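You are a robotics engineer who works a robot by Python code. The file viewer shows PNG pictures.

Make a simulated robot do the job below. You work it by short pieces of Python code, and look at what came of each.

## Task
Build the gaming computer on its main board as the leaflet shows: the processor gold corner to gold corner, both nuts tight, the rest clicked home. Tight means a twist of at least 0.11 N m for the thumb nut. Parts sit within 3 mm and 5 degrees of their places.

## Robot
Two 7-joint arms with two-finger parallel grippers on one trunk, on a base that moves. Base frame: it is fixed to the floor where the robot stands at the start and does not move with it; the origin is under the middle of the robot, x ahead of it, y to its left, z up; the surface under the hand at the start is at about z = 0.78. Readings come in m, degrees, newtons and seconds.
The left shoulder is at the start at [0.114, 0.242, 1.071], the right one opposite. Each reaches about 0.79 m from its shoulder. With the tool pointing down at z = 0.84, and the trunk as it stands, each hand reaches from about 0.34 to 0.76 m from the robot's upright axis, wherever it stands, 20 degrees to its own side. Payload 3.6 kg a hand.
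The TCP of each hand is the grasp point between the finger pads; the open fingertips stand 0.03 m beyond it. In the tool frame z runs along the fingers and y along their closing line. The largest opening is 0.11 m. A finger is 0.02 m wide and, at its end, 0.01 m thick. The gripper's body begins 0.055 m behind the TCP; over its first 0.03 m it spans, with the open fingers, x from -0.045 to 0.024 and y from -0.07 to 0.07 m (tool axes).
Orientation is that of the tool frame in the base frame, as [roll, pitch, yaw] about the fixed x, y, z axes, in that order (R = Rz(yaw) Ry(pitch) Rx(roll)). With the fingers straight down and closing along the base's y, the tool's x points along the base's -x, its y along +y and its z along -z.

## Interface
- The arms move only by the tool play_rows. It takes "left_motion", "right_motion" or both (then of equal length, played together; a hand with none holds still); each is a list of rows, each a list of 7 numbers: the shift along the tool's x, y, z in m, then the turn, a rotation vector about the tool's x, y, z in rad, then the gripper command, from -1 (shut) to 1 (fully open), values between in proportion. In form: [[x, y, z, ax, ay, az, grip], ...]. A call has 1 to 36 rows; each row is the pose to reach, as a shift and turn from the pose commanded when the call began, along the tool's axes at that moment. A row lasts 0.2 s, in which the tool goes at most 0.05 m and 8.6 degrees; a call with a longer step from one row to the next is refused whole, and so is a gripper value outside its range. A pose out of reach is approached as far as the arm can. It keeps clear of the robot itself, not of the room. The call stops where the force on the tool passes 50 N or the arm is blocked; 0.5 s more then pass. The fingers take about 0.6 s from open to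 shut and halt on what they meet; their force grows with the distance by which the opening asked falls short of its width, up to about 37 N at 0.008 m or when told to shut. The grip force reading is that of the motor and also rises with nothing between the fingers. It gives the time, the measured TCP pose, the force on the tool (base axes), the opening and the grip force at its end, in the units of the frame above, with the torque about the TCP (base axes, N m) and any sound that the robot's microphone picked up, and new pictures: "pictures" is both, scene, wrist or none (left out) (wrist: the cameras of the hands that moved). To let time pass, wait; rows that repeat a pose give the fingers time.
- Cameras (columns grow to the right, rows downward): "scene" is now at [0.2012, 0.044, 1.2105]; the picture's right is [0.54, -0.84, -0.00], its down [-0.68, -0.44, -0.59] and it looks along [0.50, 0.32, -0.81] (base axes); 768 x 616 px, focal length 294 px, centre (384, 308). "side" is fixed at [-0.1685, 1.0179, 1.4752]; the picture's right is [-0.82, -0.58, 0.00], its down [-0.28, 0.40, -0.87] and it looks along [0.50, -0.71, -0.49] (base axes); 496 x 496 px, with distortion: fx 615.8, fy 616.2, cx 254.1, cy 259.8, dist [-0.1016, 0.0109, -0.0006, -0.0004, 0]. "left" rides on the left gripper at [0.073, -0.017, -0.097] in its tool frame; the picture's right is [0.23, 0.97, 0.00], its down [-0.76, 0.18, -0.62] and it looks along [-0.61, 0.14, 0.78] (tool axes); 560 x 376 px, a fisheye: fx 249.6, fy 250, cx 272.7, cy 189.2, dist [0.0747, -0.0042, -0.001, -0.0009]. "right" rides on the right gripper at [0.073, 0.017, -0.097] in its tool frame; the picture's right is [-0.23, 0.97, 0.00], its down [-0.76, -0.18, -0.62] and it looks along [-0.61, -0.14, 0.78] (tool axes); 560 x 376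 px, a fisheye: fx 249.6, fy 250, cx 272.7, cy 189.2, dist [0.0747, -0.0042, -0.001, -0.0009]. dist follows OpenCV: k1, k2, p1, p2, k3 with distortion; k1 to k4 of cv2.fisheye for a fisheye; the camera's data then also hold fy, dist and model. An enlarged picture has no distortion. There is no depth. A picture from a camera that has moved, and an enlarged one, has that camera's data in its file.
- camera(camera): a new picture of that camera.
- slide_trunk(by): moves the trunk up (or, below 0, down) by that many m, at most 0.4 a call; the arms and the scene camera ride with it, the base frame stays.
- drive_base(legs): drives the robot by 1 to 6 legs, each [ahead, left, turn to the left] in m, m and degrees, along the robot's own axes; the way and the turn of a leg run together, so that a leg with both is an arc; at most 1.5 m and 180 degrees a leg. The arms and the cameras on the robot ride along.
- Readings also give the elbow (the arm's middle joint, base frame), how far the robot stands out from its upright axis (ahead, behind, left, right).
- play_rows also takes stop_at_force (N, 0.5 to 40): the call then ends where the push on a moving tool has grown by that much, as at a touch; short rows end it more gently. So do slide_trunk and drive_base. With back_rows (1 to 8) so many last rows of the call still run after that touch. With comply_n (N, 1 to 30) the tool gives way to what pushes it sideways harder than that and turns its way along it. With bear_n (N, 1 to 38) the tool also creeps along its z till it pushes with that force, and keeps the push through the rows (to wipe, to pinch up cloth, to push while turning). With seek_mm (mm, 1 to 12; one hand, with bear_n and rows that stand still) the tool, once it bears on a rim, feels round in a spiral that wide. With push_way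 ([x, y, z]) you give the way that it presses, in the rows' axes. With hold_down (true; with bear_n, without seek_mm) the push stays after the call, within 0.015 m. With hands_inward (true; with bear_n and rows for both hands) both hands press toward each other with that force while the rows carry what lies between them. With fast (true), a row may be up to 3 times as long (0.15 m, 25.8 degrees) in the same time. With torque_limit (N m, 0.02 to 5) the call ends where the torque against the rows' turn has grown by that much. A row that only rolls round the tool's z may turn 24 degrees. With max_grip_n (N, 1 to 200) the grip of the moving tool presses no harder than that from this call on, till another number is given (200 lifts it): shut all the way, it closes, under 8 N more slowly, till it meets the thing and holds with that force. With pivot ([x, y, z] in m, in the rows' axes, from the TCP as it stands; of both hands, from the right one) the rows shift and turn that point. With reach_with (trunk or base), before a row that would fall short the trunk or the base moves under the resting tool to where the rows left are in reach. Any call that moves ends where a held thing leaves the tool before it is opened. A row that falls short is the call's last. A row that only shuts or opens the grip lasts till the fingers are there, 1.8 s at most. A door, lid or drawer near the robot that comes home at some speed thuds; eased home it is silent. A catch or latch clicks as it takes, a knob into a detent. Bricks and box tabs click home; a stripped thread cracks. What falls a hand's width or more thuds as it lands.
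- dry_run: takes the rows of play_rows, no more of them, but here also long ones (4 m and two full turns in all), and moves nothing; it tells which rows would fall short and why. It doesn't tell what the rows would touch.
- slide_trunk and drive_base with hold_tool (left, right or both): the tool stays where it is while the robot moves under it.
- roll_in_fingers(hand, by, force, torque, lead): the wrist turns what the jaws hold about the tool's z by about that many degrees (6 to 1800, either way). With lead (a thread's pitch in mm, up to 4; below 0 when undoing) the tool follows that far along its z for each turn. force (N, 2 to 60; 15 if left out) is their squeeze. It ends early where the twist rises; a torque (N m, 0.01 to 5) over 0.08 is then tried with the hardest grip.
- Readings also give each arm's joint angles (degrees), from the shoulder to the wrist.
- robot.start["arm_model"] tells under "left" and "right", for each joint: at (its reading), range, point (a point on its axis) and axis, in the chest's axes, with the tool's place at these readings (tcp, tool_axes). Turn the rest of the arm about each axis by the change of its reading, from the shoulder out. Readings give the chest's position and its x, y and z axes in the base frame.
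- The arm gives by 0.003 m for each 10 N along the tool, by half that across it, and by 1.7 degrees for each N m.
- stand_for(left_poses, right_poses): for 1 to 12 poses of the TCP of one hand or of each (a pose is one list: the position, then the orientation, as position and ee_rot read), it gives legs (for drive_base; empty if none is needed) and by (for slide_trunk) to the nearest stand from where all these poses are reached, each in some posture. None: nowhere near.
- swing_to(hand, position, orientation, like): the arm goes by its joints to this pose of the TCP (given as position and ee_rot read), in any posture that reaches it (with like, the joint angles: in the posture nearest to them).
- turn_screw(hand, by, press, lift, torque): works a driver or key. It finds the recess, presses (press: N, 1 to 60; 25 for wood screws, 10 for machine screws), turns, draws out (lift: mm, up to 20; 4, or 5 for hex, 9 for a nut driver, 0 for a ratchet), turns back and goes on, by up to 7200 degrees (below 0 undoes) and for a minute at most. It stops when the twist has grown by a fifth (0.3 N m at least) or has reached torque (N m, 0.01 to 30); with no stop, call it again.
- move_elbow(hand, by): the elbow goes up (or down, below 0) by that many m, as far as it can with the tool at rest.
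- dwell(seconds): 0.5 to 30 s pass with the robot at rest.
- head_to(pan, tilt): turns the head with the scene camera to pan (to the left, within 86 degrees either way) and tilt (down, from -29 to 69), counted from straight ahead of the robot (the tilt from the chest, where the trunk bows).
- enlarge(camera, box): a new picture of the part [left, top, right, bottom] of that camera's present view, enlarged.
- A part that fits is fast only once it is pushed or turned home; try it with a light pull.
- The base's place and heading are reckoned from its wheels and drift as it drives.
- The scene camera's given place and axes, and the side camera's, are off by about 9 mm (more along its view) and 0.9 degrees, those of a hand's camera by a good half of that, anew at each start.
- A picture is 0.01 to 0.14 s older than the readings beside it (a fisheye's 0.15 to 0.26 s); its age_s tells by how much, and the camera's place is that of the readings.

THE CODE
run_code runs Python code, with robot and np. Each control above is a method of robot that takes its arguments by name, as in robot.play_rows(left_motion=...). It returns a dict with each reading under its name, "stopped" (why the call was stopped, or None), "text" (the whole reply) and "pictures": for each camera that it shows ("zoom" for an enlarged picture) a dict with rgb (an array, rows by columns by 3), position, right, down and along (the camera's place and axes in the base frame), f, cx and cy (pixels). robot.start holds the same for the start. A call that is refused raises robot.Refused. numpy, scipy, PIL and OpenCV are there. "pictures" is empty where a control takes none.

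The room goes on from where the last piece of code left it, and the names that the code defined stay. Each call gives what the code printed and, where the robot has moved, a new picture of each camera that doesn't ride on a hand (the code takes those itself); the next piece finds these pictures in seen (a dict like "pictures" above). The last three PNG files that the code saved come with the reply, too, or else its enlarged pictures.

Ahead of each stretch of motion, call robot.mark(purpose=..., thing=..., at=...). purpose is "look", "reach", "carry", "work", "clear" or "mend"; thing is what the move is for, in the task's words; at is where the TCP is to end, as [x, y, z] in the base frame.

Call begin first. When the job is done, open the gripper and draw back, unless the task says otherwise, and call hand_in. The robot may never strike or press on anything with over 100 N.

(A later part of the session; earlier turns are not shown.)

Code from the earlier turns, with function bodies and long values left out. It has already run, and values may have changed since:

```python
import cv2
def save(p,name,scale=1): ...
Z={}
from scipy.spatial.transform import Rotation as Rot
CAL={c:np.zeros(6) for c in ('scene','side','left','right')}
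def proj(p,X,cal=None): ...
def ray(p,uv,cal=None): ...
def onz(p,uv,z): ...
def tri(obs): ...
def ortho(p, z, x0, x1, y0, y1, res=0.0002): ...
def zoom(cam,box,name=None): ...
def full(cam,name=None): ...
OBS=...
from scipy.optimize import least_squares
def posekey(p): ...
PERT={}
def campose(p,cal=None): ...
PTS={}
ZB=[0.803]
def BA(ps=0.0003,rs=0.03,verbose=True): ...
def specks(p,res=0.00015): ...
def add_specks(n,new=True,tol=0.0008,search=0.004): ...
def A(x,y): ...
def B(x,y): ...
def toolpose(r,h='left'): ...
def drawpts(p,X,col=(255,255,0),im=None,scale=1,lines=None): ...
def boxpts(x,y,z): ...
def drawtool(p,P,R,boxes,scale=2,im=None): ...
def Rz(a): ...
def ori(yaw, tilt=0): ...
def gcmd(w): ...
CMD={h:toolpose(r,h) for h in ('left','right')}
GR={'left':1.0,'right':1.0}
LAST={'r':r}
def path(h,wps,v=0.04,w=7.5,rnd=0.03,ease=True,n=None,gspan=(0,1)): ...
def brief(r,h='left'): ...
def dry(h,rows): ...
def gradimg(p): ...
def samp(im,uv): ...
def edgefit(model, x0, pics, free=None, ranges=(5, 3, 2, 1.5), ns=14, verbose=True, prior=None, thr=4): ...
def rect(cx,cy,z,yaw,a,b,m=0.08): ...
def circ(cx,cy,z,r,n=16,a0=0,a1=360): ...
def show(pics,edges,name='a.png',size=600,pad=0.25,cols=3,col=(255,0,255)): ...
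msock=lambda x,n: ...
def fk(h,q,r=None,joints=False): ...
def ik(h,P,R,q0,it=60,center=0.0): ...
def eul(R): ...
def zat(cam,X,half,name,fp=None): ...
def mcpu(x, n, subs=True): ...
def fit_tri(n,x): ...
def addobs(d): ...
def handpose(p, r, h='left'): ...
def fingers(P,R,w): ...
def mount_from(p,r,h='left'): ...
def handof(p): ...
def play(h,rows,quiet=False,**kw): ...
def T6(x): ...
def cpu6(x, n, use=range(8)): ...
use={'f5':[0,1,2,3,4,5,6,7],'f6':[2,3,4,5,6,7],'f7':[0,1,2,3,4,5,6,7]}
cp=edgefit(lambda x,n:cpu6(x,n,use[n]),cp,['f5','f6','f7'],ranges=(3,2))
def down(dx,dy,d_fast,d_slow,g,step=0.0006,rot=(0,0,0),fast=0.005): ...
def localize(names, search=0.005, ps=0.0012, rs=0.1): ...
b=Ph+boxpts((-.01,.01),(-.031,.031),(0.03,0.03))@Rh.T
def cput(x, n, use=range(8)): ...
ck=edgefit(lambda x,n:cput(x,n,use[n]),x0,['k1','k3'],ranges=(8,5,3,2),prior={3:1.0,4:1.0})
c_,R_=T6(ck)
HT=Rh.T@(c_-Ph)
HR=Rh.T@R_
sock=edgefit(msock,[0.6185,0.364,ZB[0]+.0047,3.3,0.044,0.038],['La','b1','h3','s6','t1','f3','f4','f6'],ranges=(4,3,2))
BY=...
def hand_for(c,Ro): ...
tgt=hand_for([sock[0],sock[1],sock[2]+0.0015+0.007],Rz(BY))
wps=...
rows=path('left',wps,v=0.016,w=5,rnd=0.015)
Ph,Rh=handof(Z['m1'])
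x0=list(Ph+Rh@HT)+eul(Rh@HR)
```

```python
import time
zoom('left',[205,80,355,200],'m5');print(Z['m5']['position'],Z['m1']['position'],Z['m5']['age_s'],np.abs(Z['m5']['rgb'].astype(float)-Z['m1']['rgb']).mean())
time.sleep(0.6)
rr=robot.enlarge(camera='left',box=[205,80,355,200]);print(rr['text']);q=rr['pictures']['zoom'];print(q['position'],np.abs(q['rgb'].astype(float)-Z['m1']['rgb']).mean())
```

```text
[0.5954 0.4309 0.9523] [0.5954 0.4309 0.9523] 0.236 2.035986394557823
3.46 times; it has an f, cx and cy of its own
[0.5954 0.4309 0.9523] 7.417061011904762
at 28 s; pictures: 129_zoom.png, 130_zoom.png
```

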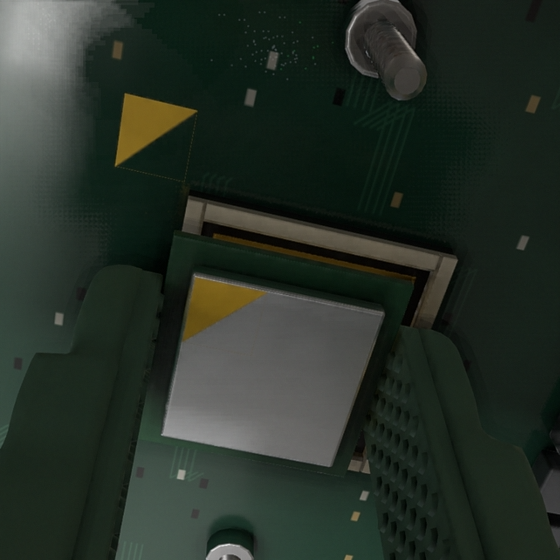

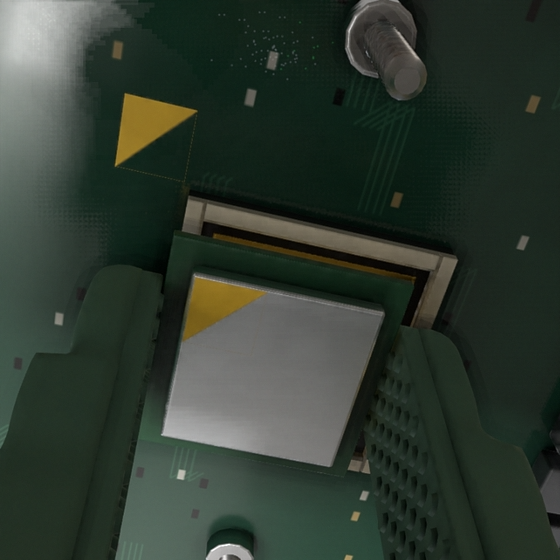

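```python
def settle(t=0.5,h='left'):
    r=robot.dwell(seconds=t);LAST['r']=r;brief(r,h);return r
r=settle()
zoom('left',[205,80,355,200],'n1');zoom('left',[150,0,420,220],'n2');zat('scene',[sock[0],sock[1],0.82],50,'n3');zat('side',[sock[0],sock[1],0.82],42,'n4')
localize(['n1','n2']);localize(['n3']);localize(['n4'])
Ph,Rh=handof(Z['n1']);print('hand-cmd',(Ph-CMD['left'][0])*1000)
x0=list(Ph+Rh@HT)+eul(Rh@HR);print(np.array(x0))
show(['n1','n3','n4'],lambda n:cput(x0,n)+msock(sock,n)[:4],size=660,pad=0.3)
```

```text
t 28.9 stop: None | pos [0.6169, 0.3636, 0.8499] rot [179.8, -2.2, 93.2] F [0.3, 0.0, -0.2] T [0.01, 0.0, 0.01] w 0.037 gf 9.7 q [95.3, 47.5, -79.8, 73.3, 117.2, -111.7, -25.3]
    left_mean force: [0.29, -0.25, -0.42]
n1 9 matched 9 shift mm [-1.22  1.31]
n2 35 matched 32 shift mm [-1.25  1.33]
localized ['n1', 'n2'] [-0.71 -1.02 -0.84] [ 0.097 -0.031 -0.037] rms 0.09
n3 68 matched 68 shift mm [-0.01 -0.17]
localized ['n3'] [ 0.19  0.12 -0.01] [ 0.005 -0.005  0.004] rms 0.04
n4 42 matched 41 shift mm [-0.  0.]
localized ['n4'] [ 0.62 -0.19 -0.78] [0.003 0.002 0.031] rms 0.06
hand-cmd [-0.4874 -0.0732 -0.0972]
[ 0.6178  0.363   0.8253 -0.0654 -0.0309  3.272 ]
at 29 s; pictures: scene, side, a.png
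```

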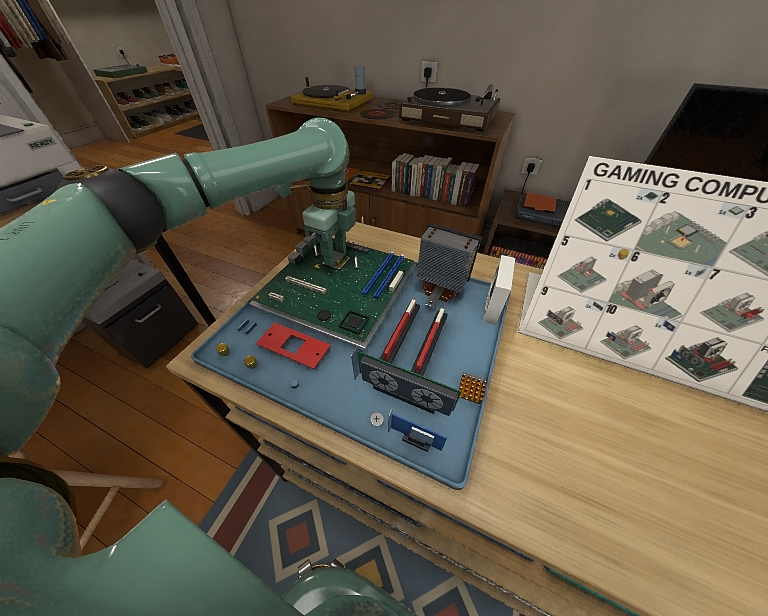

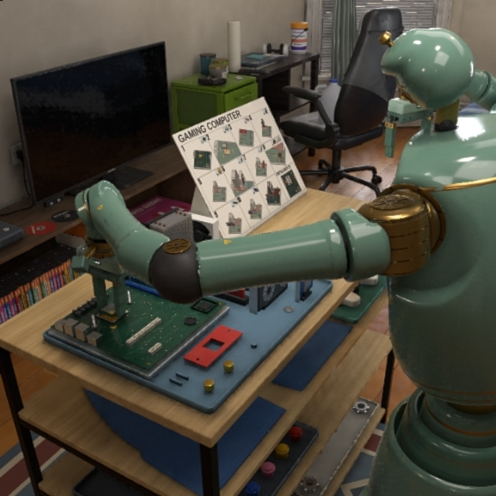

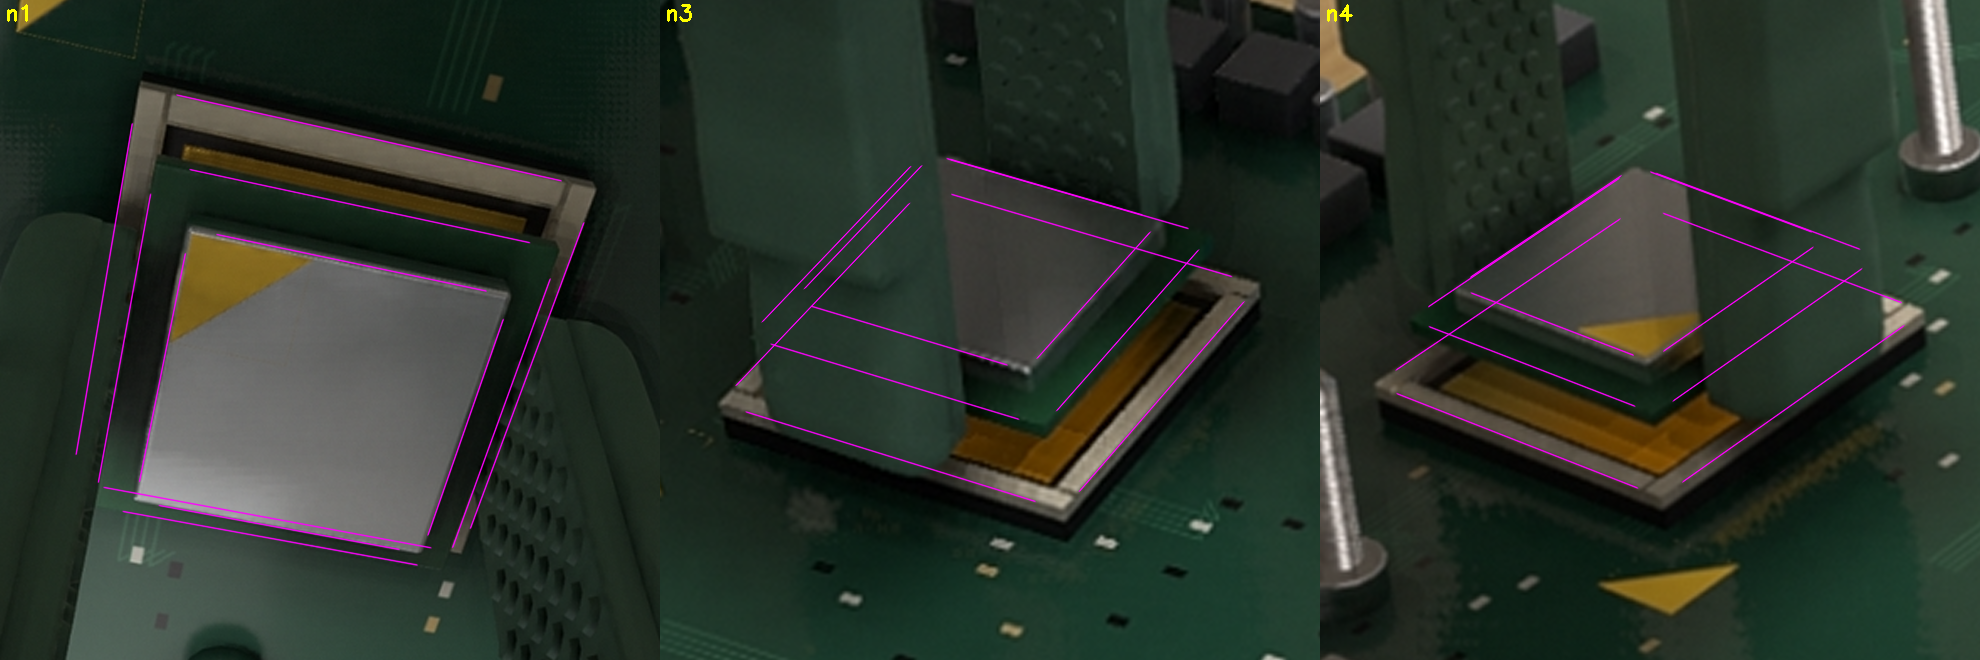

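```python
use.update({'n1':[0,1,2,3,4,5,6,7],'n3':[3,4,7,6],'n4':[0,1,4,5,7]})
cn=edgefit(lambda x,n:cput(x,n,use[n]),x0,['n1','n3','n4'],ranges=(5,3,2))
c_,R_=T6(cn);print('in hand',Rh.T@(c_-Ph)*1000,eul(Rh.T@R_),'was',HT*1000)
mpad=lambda x,n:rect(x[0],x[1],x[2],x[3],x[4],x[4])
pad=edgefit(mpad,[sock[0],sock[1],ZB[0]+0.003,BY,0.034],['La','f3','f4','f6','s6'],ranges=(5,3,2))
print('cpu - socket',(c_[:2]-sock[:2])*1000,(c_[:2]-pad[:2])*1000)
show(['n1','n3','n4'],lambda n:cput(cn,n),size=660,pad=0.3)
```

```text
fit [ 0.6179  0.3629  0.8248 -1.0925 -1.3713  3.5652] {'n1': (86, 0.46), 'n3': (35, 0.55), 'n4': (50, 0.38)}
in hand [-2.2012  0.5387 26.9915] [176.63952660619378, 1.1753980738627332, 89.68587344662699] was [-2.083   0.4654 26.5207]
fit [0.6185 0.3629 0.8148 3.1751 0.0349] {'La': (53, 0.75), 'f3': (56, 0.25), 'f4': (56, 0.15), 'f6': (56, 0.18), 's6': (56, 0.15)}
cpu - socket [-0.3895 -0.1967] [-0.5683 -0.0094]
at 29 s; pictures: a.png
```

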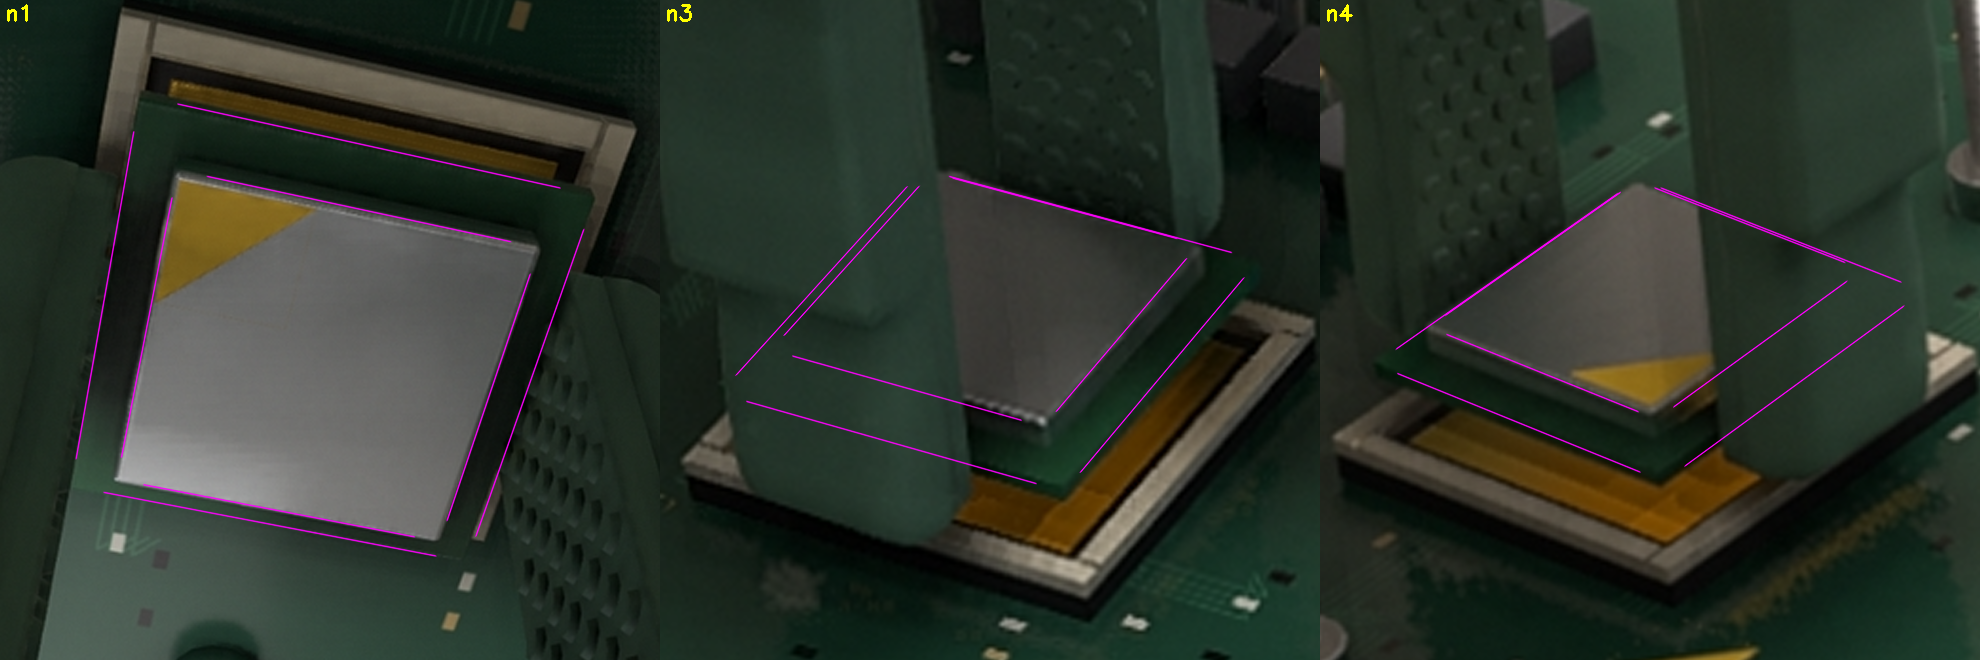

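```python
def rel(h,dP=(0,0,0),drot=(0,0,0),g=None,about=None):
    # one row from a shift (m) and a turn (deg, rotation vector) in base axes, about a point
    P0,R0=CMD[h];D=Rot.from_rotvec(np.radians(drot)).as_matrix();P=P0+np.array(dP,float)
    if about is not None: P=P+(np.array(about)+D@(P0-np.array(about))-P0)
    return [float(a) for a in list(R0.T@(P-P0))+list(Rot.from_matrix(R0.T@D@R0).as_rotvec())+[GR[h] if g is None else g]]
CMD['left']=(Ph,Rh)
robot.mark(purpose='carry',thing='processor',at=(Ph+[0.00045,0.0001,-0.0045]).tolist())
rows=[rel('left',(0.00045,0.0001,-d),(0,0,-0.3)) for d in (0.0018,0.0032,0.004,0.0044,0.0045)]
rows+=[rel('left',(0.00045,0.0001,-0.0045),(0,0,-0.3),g=gcmd(w)) for w in (0.041,0.042,0.042)]
r=play('left',rows)
zoom('left',[205,80,355,200],'o1');zoom('left',[150,0,420,220],'o2');zat('scene',[sock[0],sock[1],0.82],50,'o3');zat('side',[sock[0],sock[1],0.82],42,'o4')
localize(['o1','o2']);localize(['o3']);localize(['o4'])
x0=[sock[0],sock[1],ZB[0]+0.0045,0,0,BY]
show(['o1','o3','o4'],lambda n:cput(x0,n,[0,3,4,7]),size=660,pad=0.6)
```

```text
t 31.1 stop: None | pos [0.6181, 0.3637, 0.8476] rot [-179.9, -2.1, 93.1] F [-2.3, -0.2, -0.7] T [-0.04, 0.1, 0.09] w 0.044 gf 7.8 q [94.8, 47.2, -79.7, 72.5, 116.9, -111.3, -26.1]
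    left joints allow a turn about the tool's z of: [150.0, -210.0] / left_mean force: [-0.14, -0.3, 0.57]
    cmd [0.6177 0.3641 0.8474] meas-cmd mm [ 0.4 -0.4  0.2] deg [-0.18  0.27  0.11]
o1 9 matched 9 shift mm [ 0.81 -0.43]
o2 30 matched 26 shift mm [ 0.74 -0.36]
localized ['o1', 'o2'] [0.76 0.8  0.13] [ 0.099 -0.087  0.19 ] rms 0.1
o3 69 matched 69 shift mm [-0.02 -0.11]
localized ['o3'] [ 0.14  0.12 -0.08] [ 0.005 -0.004  0.005] rms 0.05
o4 44 matched 43 shift mm [-0.    0.01]
localized ['o4'] [ 0.61 -0.27 -0.92] [0.001 0.004 0.026] rms 0.07
at 31 s; pictures: scene, side, a.png
```

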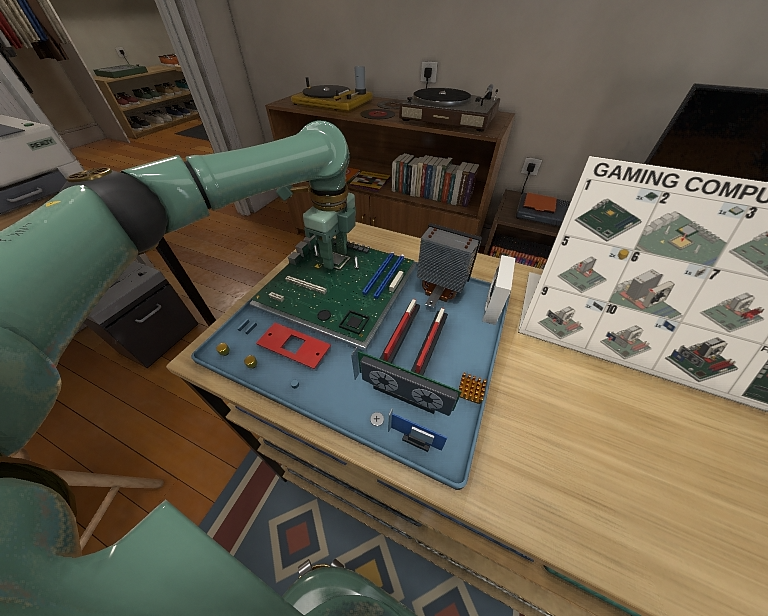

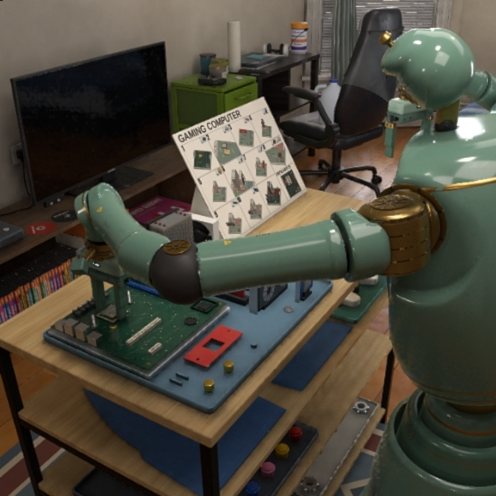

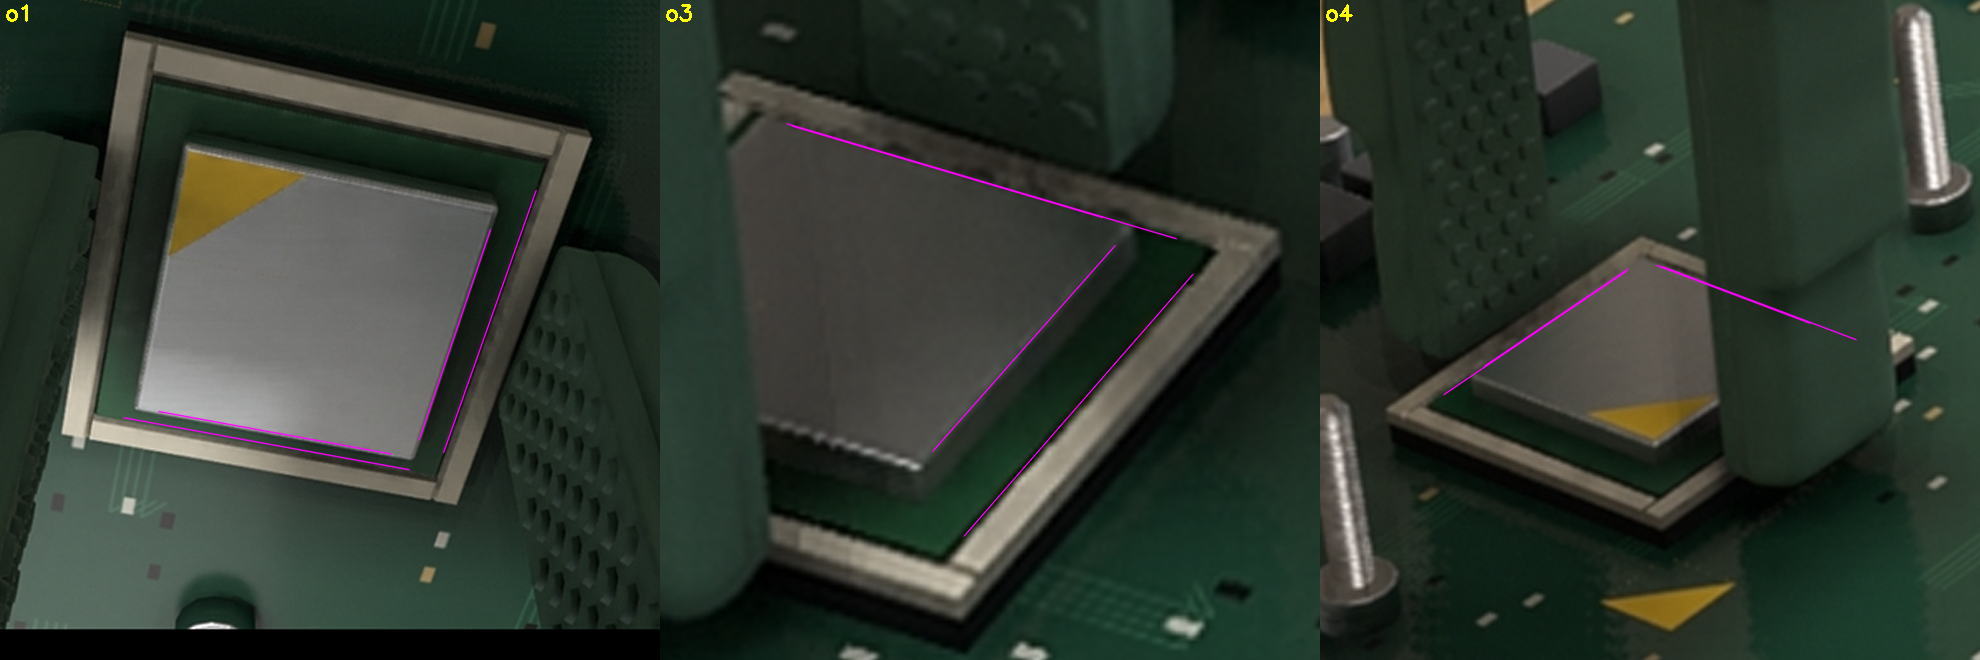

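```python
use.update({'o1':[4,5,6,7],'o3':[4,7,6],'o4':[4,5,7]})
co=edgefit(lambda x,n:cput(x,n,use[n]),x0,['o1','o3','o4'],ranges=(4,3,2))
CMD['left']=handof(Z['o1'])
P,R=CMD['left'];ztop=co[2]+0.0035
robot.mark(purpose='work',thing='processor',at=[sock[0],sock[1],ztop+0.03])
Rv=ori(BY-90)
rows=[rel('left',(0,0,0.001),g=gcmd(0.05)),rel('left',(0,0,0.006),g=gcmd(0.05))]
rot=np.degrees(Rot.from_matrix(Rv@R.T).as_rotvec());d=np.array([sock[0],sock[1]+0.0008,ztop+0.03])-P
rows+=[rel('left',d*[k,k,0]+[0,0,z],rot*k,g=gcmd(w)) for k,z,w in ((0.4,0.011,0.04),(0.8,0.012,0.02),(1,0.011,0.006),(1,d[2]+0.004,0.006))]
r=play('left',rows)
r=play('left',down(0,0,0.002,0.007,gcmd(0.006),step=0.0008),stop_at_force=10)
print(r['text'].split('\n')[-2:])
```

```text
fit [ 0.6184  0.3629  0.8165 -1.0001 -0.0808  3.1716] {'o1': (56, 0.13), 'o3': (32, 0.26), 'o4': (24, 0.23)}
t 32.8 stop: None | pos [0.6191, 0.3624, 0.8543] rot [179.5, -0.1, 93.1] F [0.6, -0.8, 0.1] T [0.0, 0.01, 0.0] w 0.0318 gf 0.1 q [95.1, 47.9, -78.7, 72.8, 118.2, -111.1, -26.7]
    left joints allow a turn about the tool's z of: [150.0, -210.0]
    cmd [0.6183 0.3639 0.854 ] meas-cmd mm [ 0.8 -1.5  0.3] deg [ 0.13 -0.49 -0.08]
t 35.1 stop: None | pos [0.6185, 0.3639, 0.8505] rot [179.7, -0.1, 93.1] F [-2.2, 1.1, 9.7] T [0.02, 0.1, -0.01] w 0.006 gf 0.9 q [94.5, 47.7, -78.6, 72.3, 117.7, -110.7, -27.2]
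    left joints allow a turn about the tool's z of: [150.0, -210.0]
    cmd [0.6183 0.3639 0.8448] meas-cmd mm [0.2 0.  5.7] deg [ 0.12 -0.29 -0.08]
['chest axes: [[0.965, 0.0002, -0.2622], [-0.0001, 1.0, 0.0004], [0.2622, -0.0004, 0.965]]', 'head pan, tilt: [28.0, 48.1]']
at 35 s; pictures: scene, side
```

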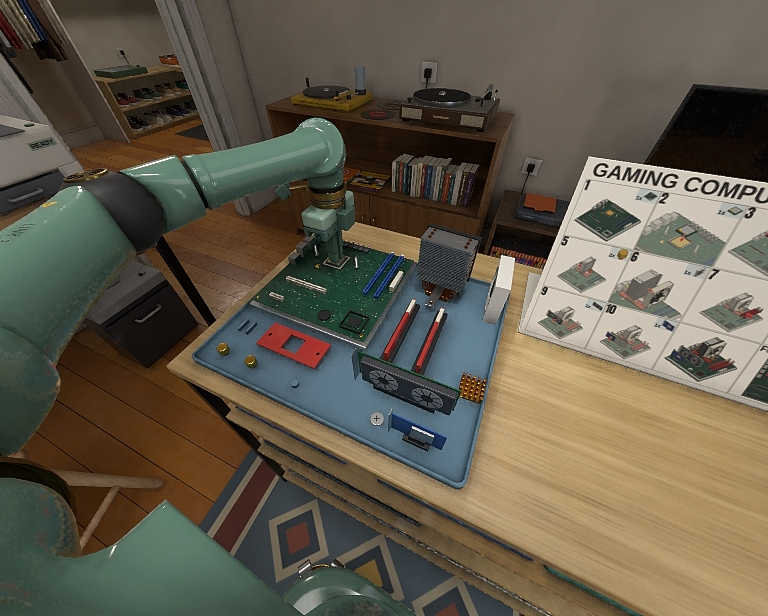

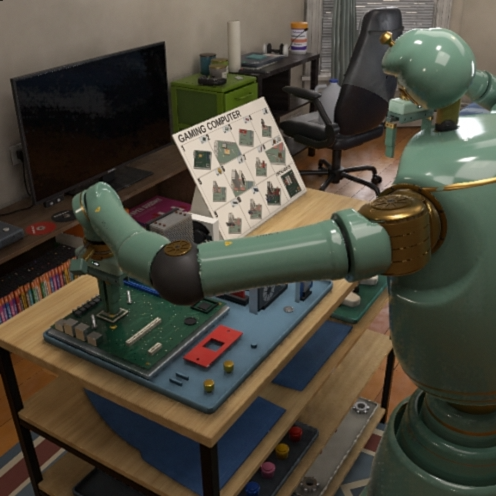

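```python
zoom('left',[205,80,355,200],'p1');zoom('left',[150,0,420,220],'p2');localize(['p1','p2'])
Ph,Rh=handof(Z['p1']);print('hand',Ph,'lid top',ztop)
cq=edgefit(lambda x,n:cput(x,n,[4,5,6]),co,['p1'],free=[0,1,2,5],ranges=(4,3,2))
def mplate(x,n,use=None):
    # x,y,z(top),yaw,width,length,window a,window b,hole pitch,hole radius
    R=Rz(x[3]);E=rect(x[0],x[1],x[2],x[3],x[4],x[5],0.04)+rect(x[0],x[1],x[2],x[3],x[6],x[7])
    for s in(1,-1):
        c=np.array([x[0],x[1],0])+R@np.array([0,s*x[8]/2,0]);E+=circ(c[0],c[1],x[2],x[9],6)
    return E if use is None else [E[i] for i in use]
c=(PTS['ph1']+PTS['ph2'])/2
pl=edgefit(mplate,[c[0],c[1],c[2],3.25,0.0515,0.1195,0.031,0.031,0.1,0.003],['b4','Lc','s4','t3','c5'],ranges=(4,3,2),ns=8)
show(['b4','Lc','s4','t3','c5','d5'],lambda n:mplate(pl,n),size=620,pad=0.1)
def stud_top(n,c,z):
    return None
ims=[]
for n in('La','f3','f4','s6','f6','n1'):
    pass
def mstud(x,n,r=0.0025,z0=0.008,z1=0.025):
    o=campose(Z[n])[0];d=o[:2]-np.array(x[:2]);d/=np.linalg.norm(d);t=np.array([-d[1],d[0]]);rr=x[2]
    return [(np.r_[x[:2]+s*rr*t,ZB[0]+z0],np.r_[x[:2]+s*rr*t,ZB[0]+z1]) for s in(1,-1)]
ST={}
for nm,s in(('L',1),('R',-1)):
    c=sock[:2]+s*0.05*Rz(BY)[:2,1];ST[nm]=edgefit(mstud,[c[0],c[1],0.0025],['La','f3','f4','s6','f6','b1'],ranges=(4,3,2))
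print((ST['L'][:2]+ST['R'][:2])/2,np.linalg.norm(ST['L'][:2]-ST['R'][:2]),np.degrees(np.arctan2(*(ST['L']-ST['R'])[[1,0]]))-90)
show(['La','f4','f6','n1','s6','b1'],lambda n:mstud(ST['L'],n)+circ(*ST['L'][:2],ZB[0]+0.005,0.005)+circ(*ST['L'][:2],ZB[0]+0.029,0.0025),'b.png',size=450,pad=0.5)
```

```text
p1 10 matched 10 shift mm [0.36 0.32]
p2 33 matched 33 shift mm [0.32 0.33]
localized ['p1', 'p2'] [ 0.48  0.14 -0.12] [ 0.119 -0.005 -0.08 ] rms 0.11
hand [0.6183 0.3636 0.8507] lid top 0.8200385542495278
fit [ 0.6187  0.3633  0.8179 -1.0001 -0.0808  4.7754] {'p1': (30, 0.62)}
fit [0.4075 0.3131 0.7989 3.214  0.0516 0.1197 0.0311 0.0311 0.0999 0.0031] {'b4': (160, 0.2), 'Lc': (160, 0.26), 's4': (160, 0.29), 't3': (160, 0.27), 'c5': (160, 0.25)}
fit [0.6156 0.4121 0.0018] {'La': (23, 0.26), 'f3': (28, 0.05), 'f4': (14, 0.03), 's6': (14, 0.08), 'f6': (28, 0.06), 'b1': (28, 0.11)}
fit [0.6211 0.3132 0.0025] {'La': (28, 0.33), 'f3': (28, 0.13), 'f4': (28, 0.18), 's6': (21, 0.12), 'f6': (24, 0.15)}
[0.6184 0.3627] 0.09903172250735634 3.2327892968497878
at 35 s; pictures: a.png, b.png
```

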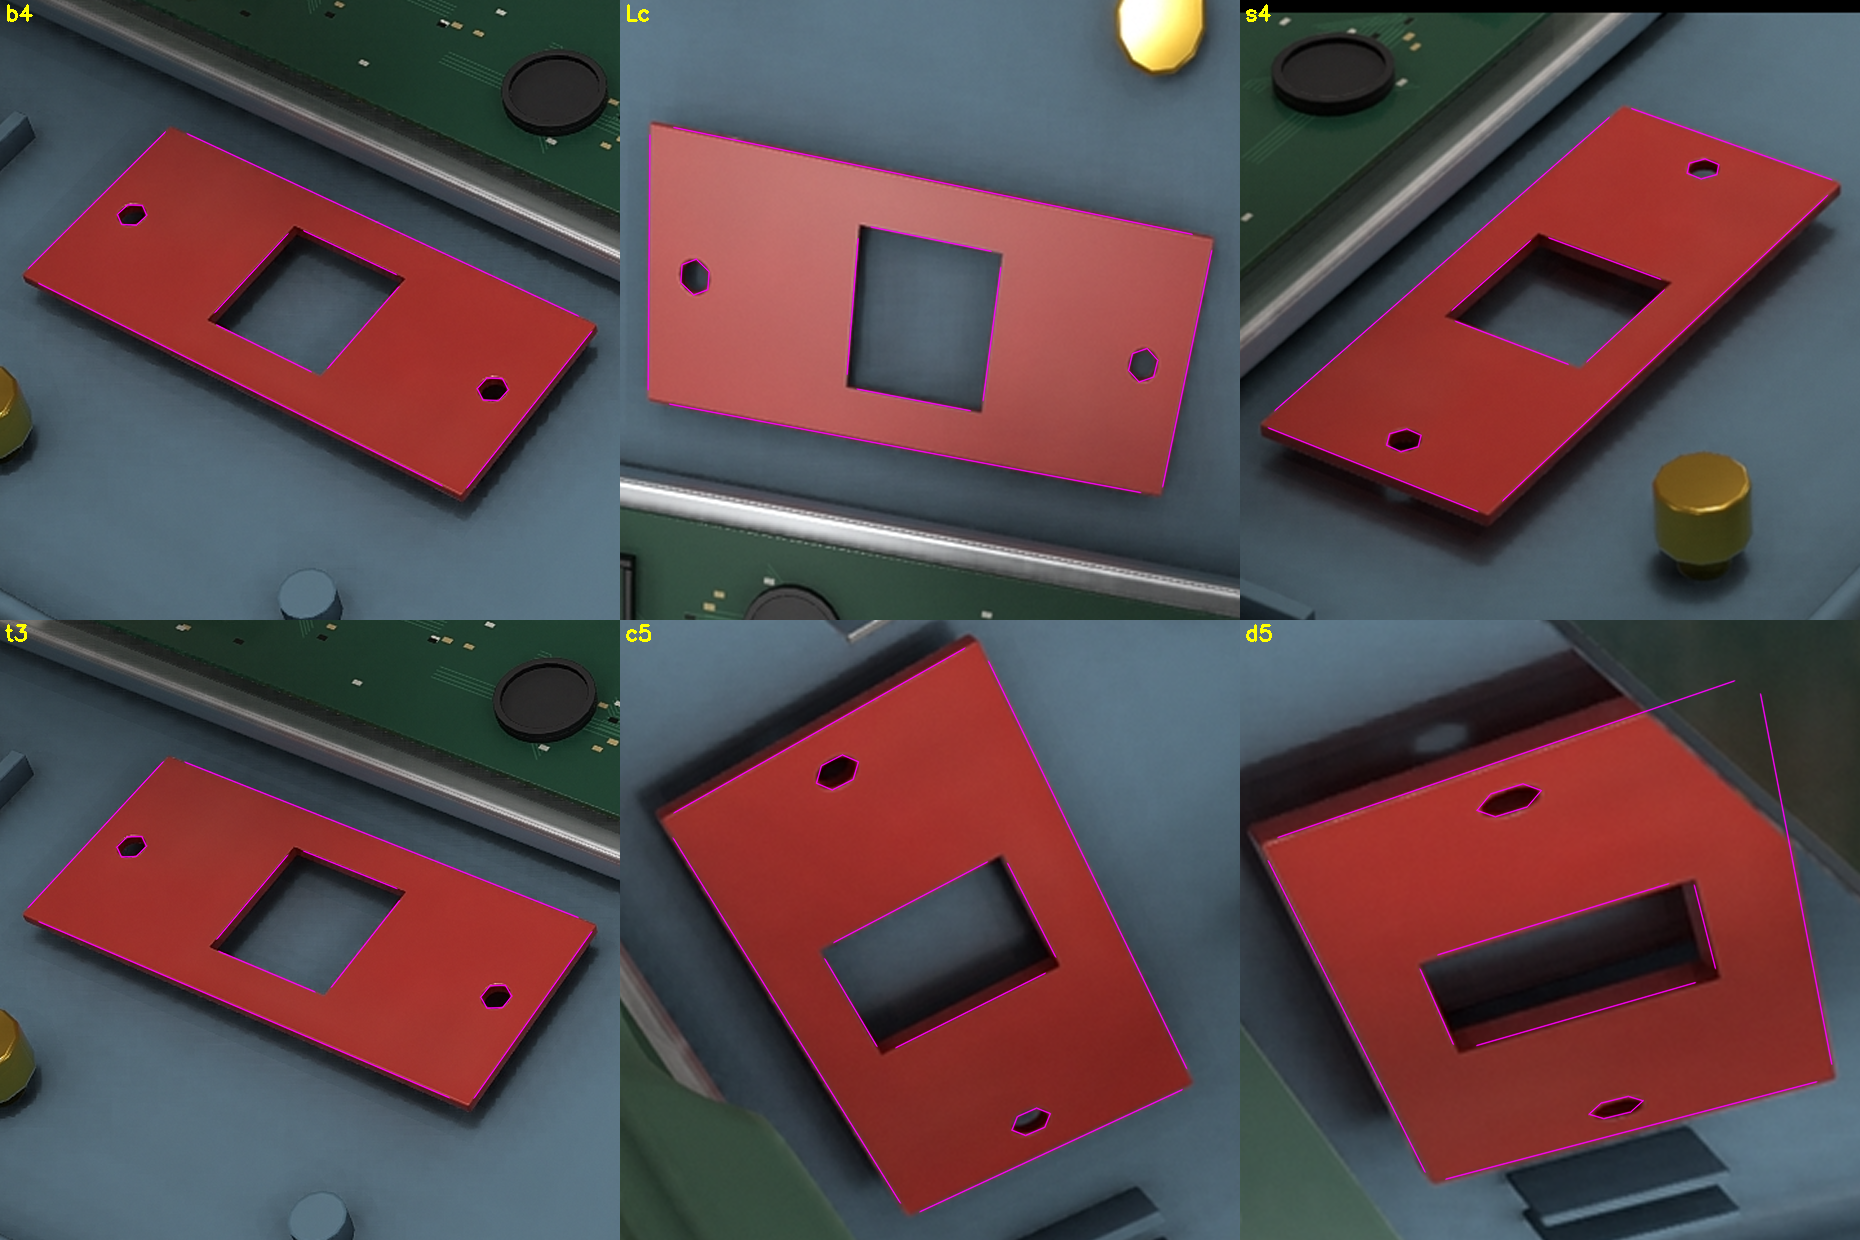

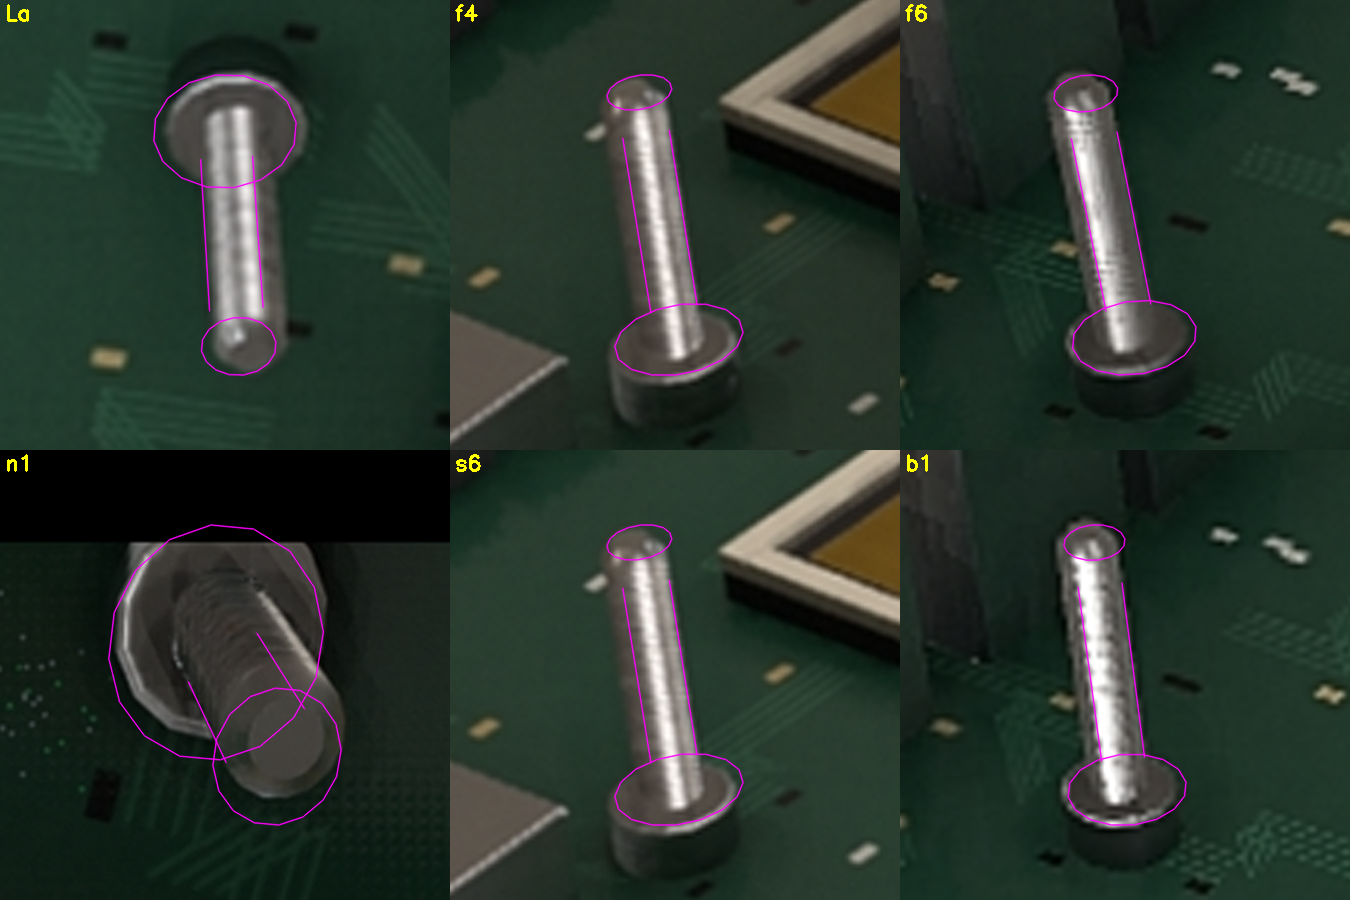

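```python
BC=np.array([0.6184,0.3630]);BY=3.2
def W(u,v,z=None):
    p=BC+Rz(BY)[:2,:2]@np.array([u,v]);return p if z is None else np.r_[p,z]
def UV(p): return Rz(BY)[:2,:2].T@(np.array(p[:2])-BC)
print('plate',UV(pl),'g1',UV(PTS['g1']),'g2',UV(PTS['g2']),'g3',UV(PTS['g3']))
def orthoB(p,z,u0,u1,v0,v1,res=0.0002,grid=0.01):
    us=u1-(np.arange(int(round((u1-u0)/res)))+.5)*res;vs=v1-(np.arange(int(round((v1-v0)/res)))+.5)*res
    U,V=np.meshgrid(us,vs,indexing='ij');XY=BC+np.stack([U,V],-1)@Rz(BY)[:2,:2].T
    uv=(proj(p,np.concatenate([XY,np.full(U.shape+(1,),z)],-1))-.5).astype(np.float32)
    im=cv2.remap(np.asarray(p['rgb']).astype(np.uint8),uv[...,0],uv[...,1],cv2.INTER_CUBIC)
    if grid:
        for u in np.arange(np.ceil(u0/grid),u1/grid)*grid:
            y=int((u1-u)/res);cv2.line(im,(0,y),(12,y),(255,255,0),1);cv2.putText(im,'%d'%round(u*1000),(14,y+4),0,0.4,(255,255,0),1)
        for v in np.arange(np.ceil(v0/grid),v1/grid)*grid:
            x=int((v1-v)/res);cv2.line(im,(x,0),(x,12),(255,255,0),1);cv2.putText(im,'%d'%round(v*1000),(x-12,24),0,0.4,(255,255,0),1)
    return im
save(np.hstack([orthoB(Z[n],0.798,-0.25,-0.13,-0.19,-0.07) for n in('c3','Lb','Ra')]),'a.png')
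```

```text
plate [-0.2134 -0.038 ] g1 [-0.157  -0.1419] g2 [-0.157  0.082] g3 [ 0.0664 -0.142 ]
at 35 s; pictures: a.png
```

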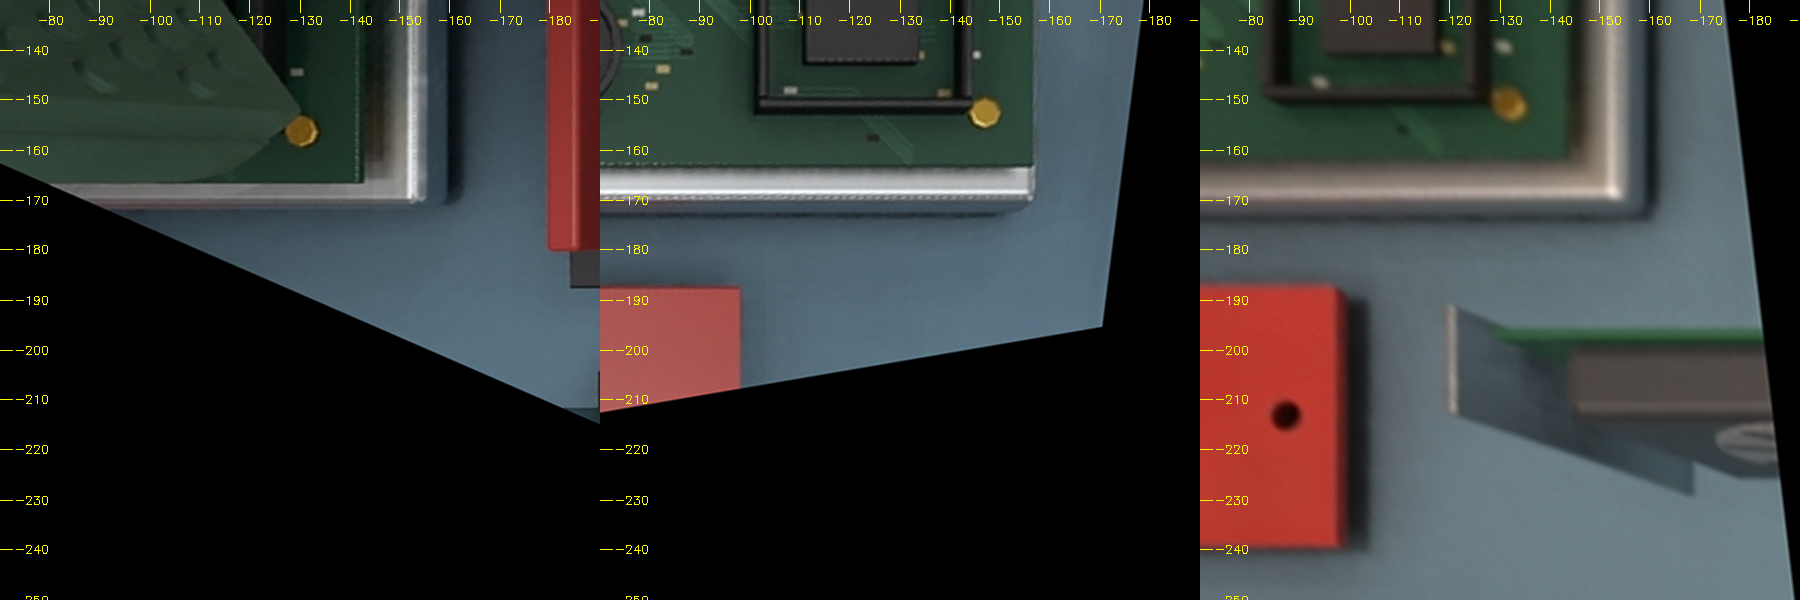

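```python
def hold(rows,n=2): return rows+[list(rows[-1]) for _ in range(n)]
Rv=ori(pl[3]-90);Pg=np.array([pl[0],pl[1],pl[2]-0.007+0.03])
robot.mark(purpose='reach',thing='red plate',at=Pg.tolist())
P=CMD['left'][0]
rows=hold(path('left',[((P[0]-0.005,P[1],0.895),None,gcmd(0.02)),((Pg[0]+0.02,Pg[1]+0.003,0.885),Rv,gcmd(0.057)),(Pg+[0,0,0.017],)],v=0.035,rnd=0.03),1)
dry('left',rows);r=play('left',rows,max_grip_n=20)
p=full('left','Q0');save(p,'b.png',2)
zoom('left',[170,40,390,230],'q1');zoom('left',[370,60,540,270],'q2');zat('scene',Pg-[0,0,0.02],55,'q3');zat('side',Pg-[0,0,0.02],50,'q4');zat('scene',W(-0.01,0,0.82),50,'q5');zat('side',W(0,0,0.82),42,'q6')
localize(['q2']);localize(['q3','q5']);localize(['q6'])
Ph,Rh=handof(Z['q1']);print('hand-cmd',(Ph-CMD['left'][0])*1000,'plate in tool',Rh.T@(pl[:3]-Ph)*1000)
use.update({'q5':[2,3,4,5,6,7],'q6':[4,5,6,7]});cq=edgefit(lambda x,n:cput(x,n,use[n][-4:]),co,['q5','q6'],ranges=(3,2));print(UV(cq))
show(['q1','q3','q4'],lambda n:mplate(pl,n)+fingers(Ph,Rh,0.057),size=660,pad=0.05)
```

```text
every row is in reach
t 37.9 stop: None | pos [0.4069, 0.3131, 0.8394] rot [179.7, -0.3, 93.1] F [-0.4, 0.1, 0.4] T [-0.03, 0.01, -0.02] w 0.0571 gf 0.0 q [90.2, 74.4, -83.4, 130.7, 114.2, -104.8, 2.5]
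    left joints allow a turn about the tool's z of: [170.0, -170.0]
    cmd [0.4075 0.3131 0.8389] meas-cmd mm [-0.6 -0.   0.5] deg [ 0.32 -0.28 -0.11]
q2 58 matched 58 shift mm [-1.3   1.45]
localized ['q2'] [ 0.49 -1.01  0.62] [0.085 0.051 0.027] rms 0.04
q3 16 matched 15 shift mm [ 0.01 -0.06]
q5 59 matched 59 shift mm [ 0.03 -0.05]
localized ['q3', 'q5'] [ 0.12  0.05 -0.09] [ 0.004 -0.005  0.001] rms 0.06
q6 49 matched 48 shift mm [-0.06  0.04]
localized ['q6'] [ 0.62 -0.16 -0.79] [0.003 0.003 0.028] rms 0.03
hand-cmd [0.3874 0.1823 0.1323] plate in tool [-0.4585 -0.6547 40.1266]
fit [ 0.6178  0.3625  0.8173  0.1421 -0.9955  3.3737] {'q5': (53, 0.14), 'q6': (52, 0.26)}
[-0.0006 -0.0005]
at 38 s; pictures: scene, side, b.png, a.png
```

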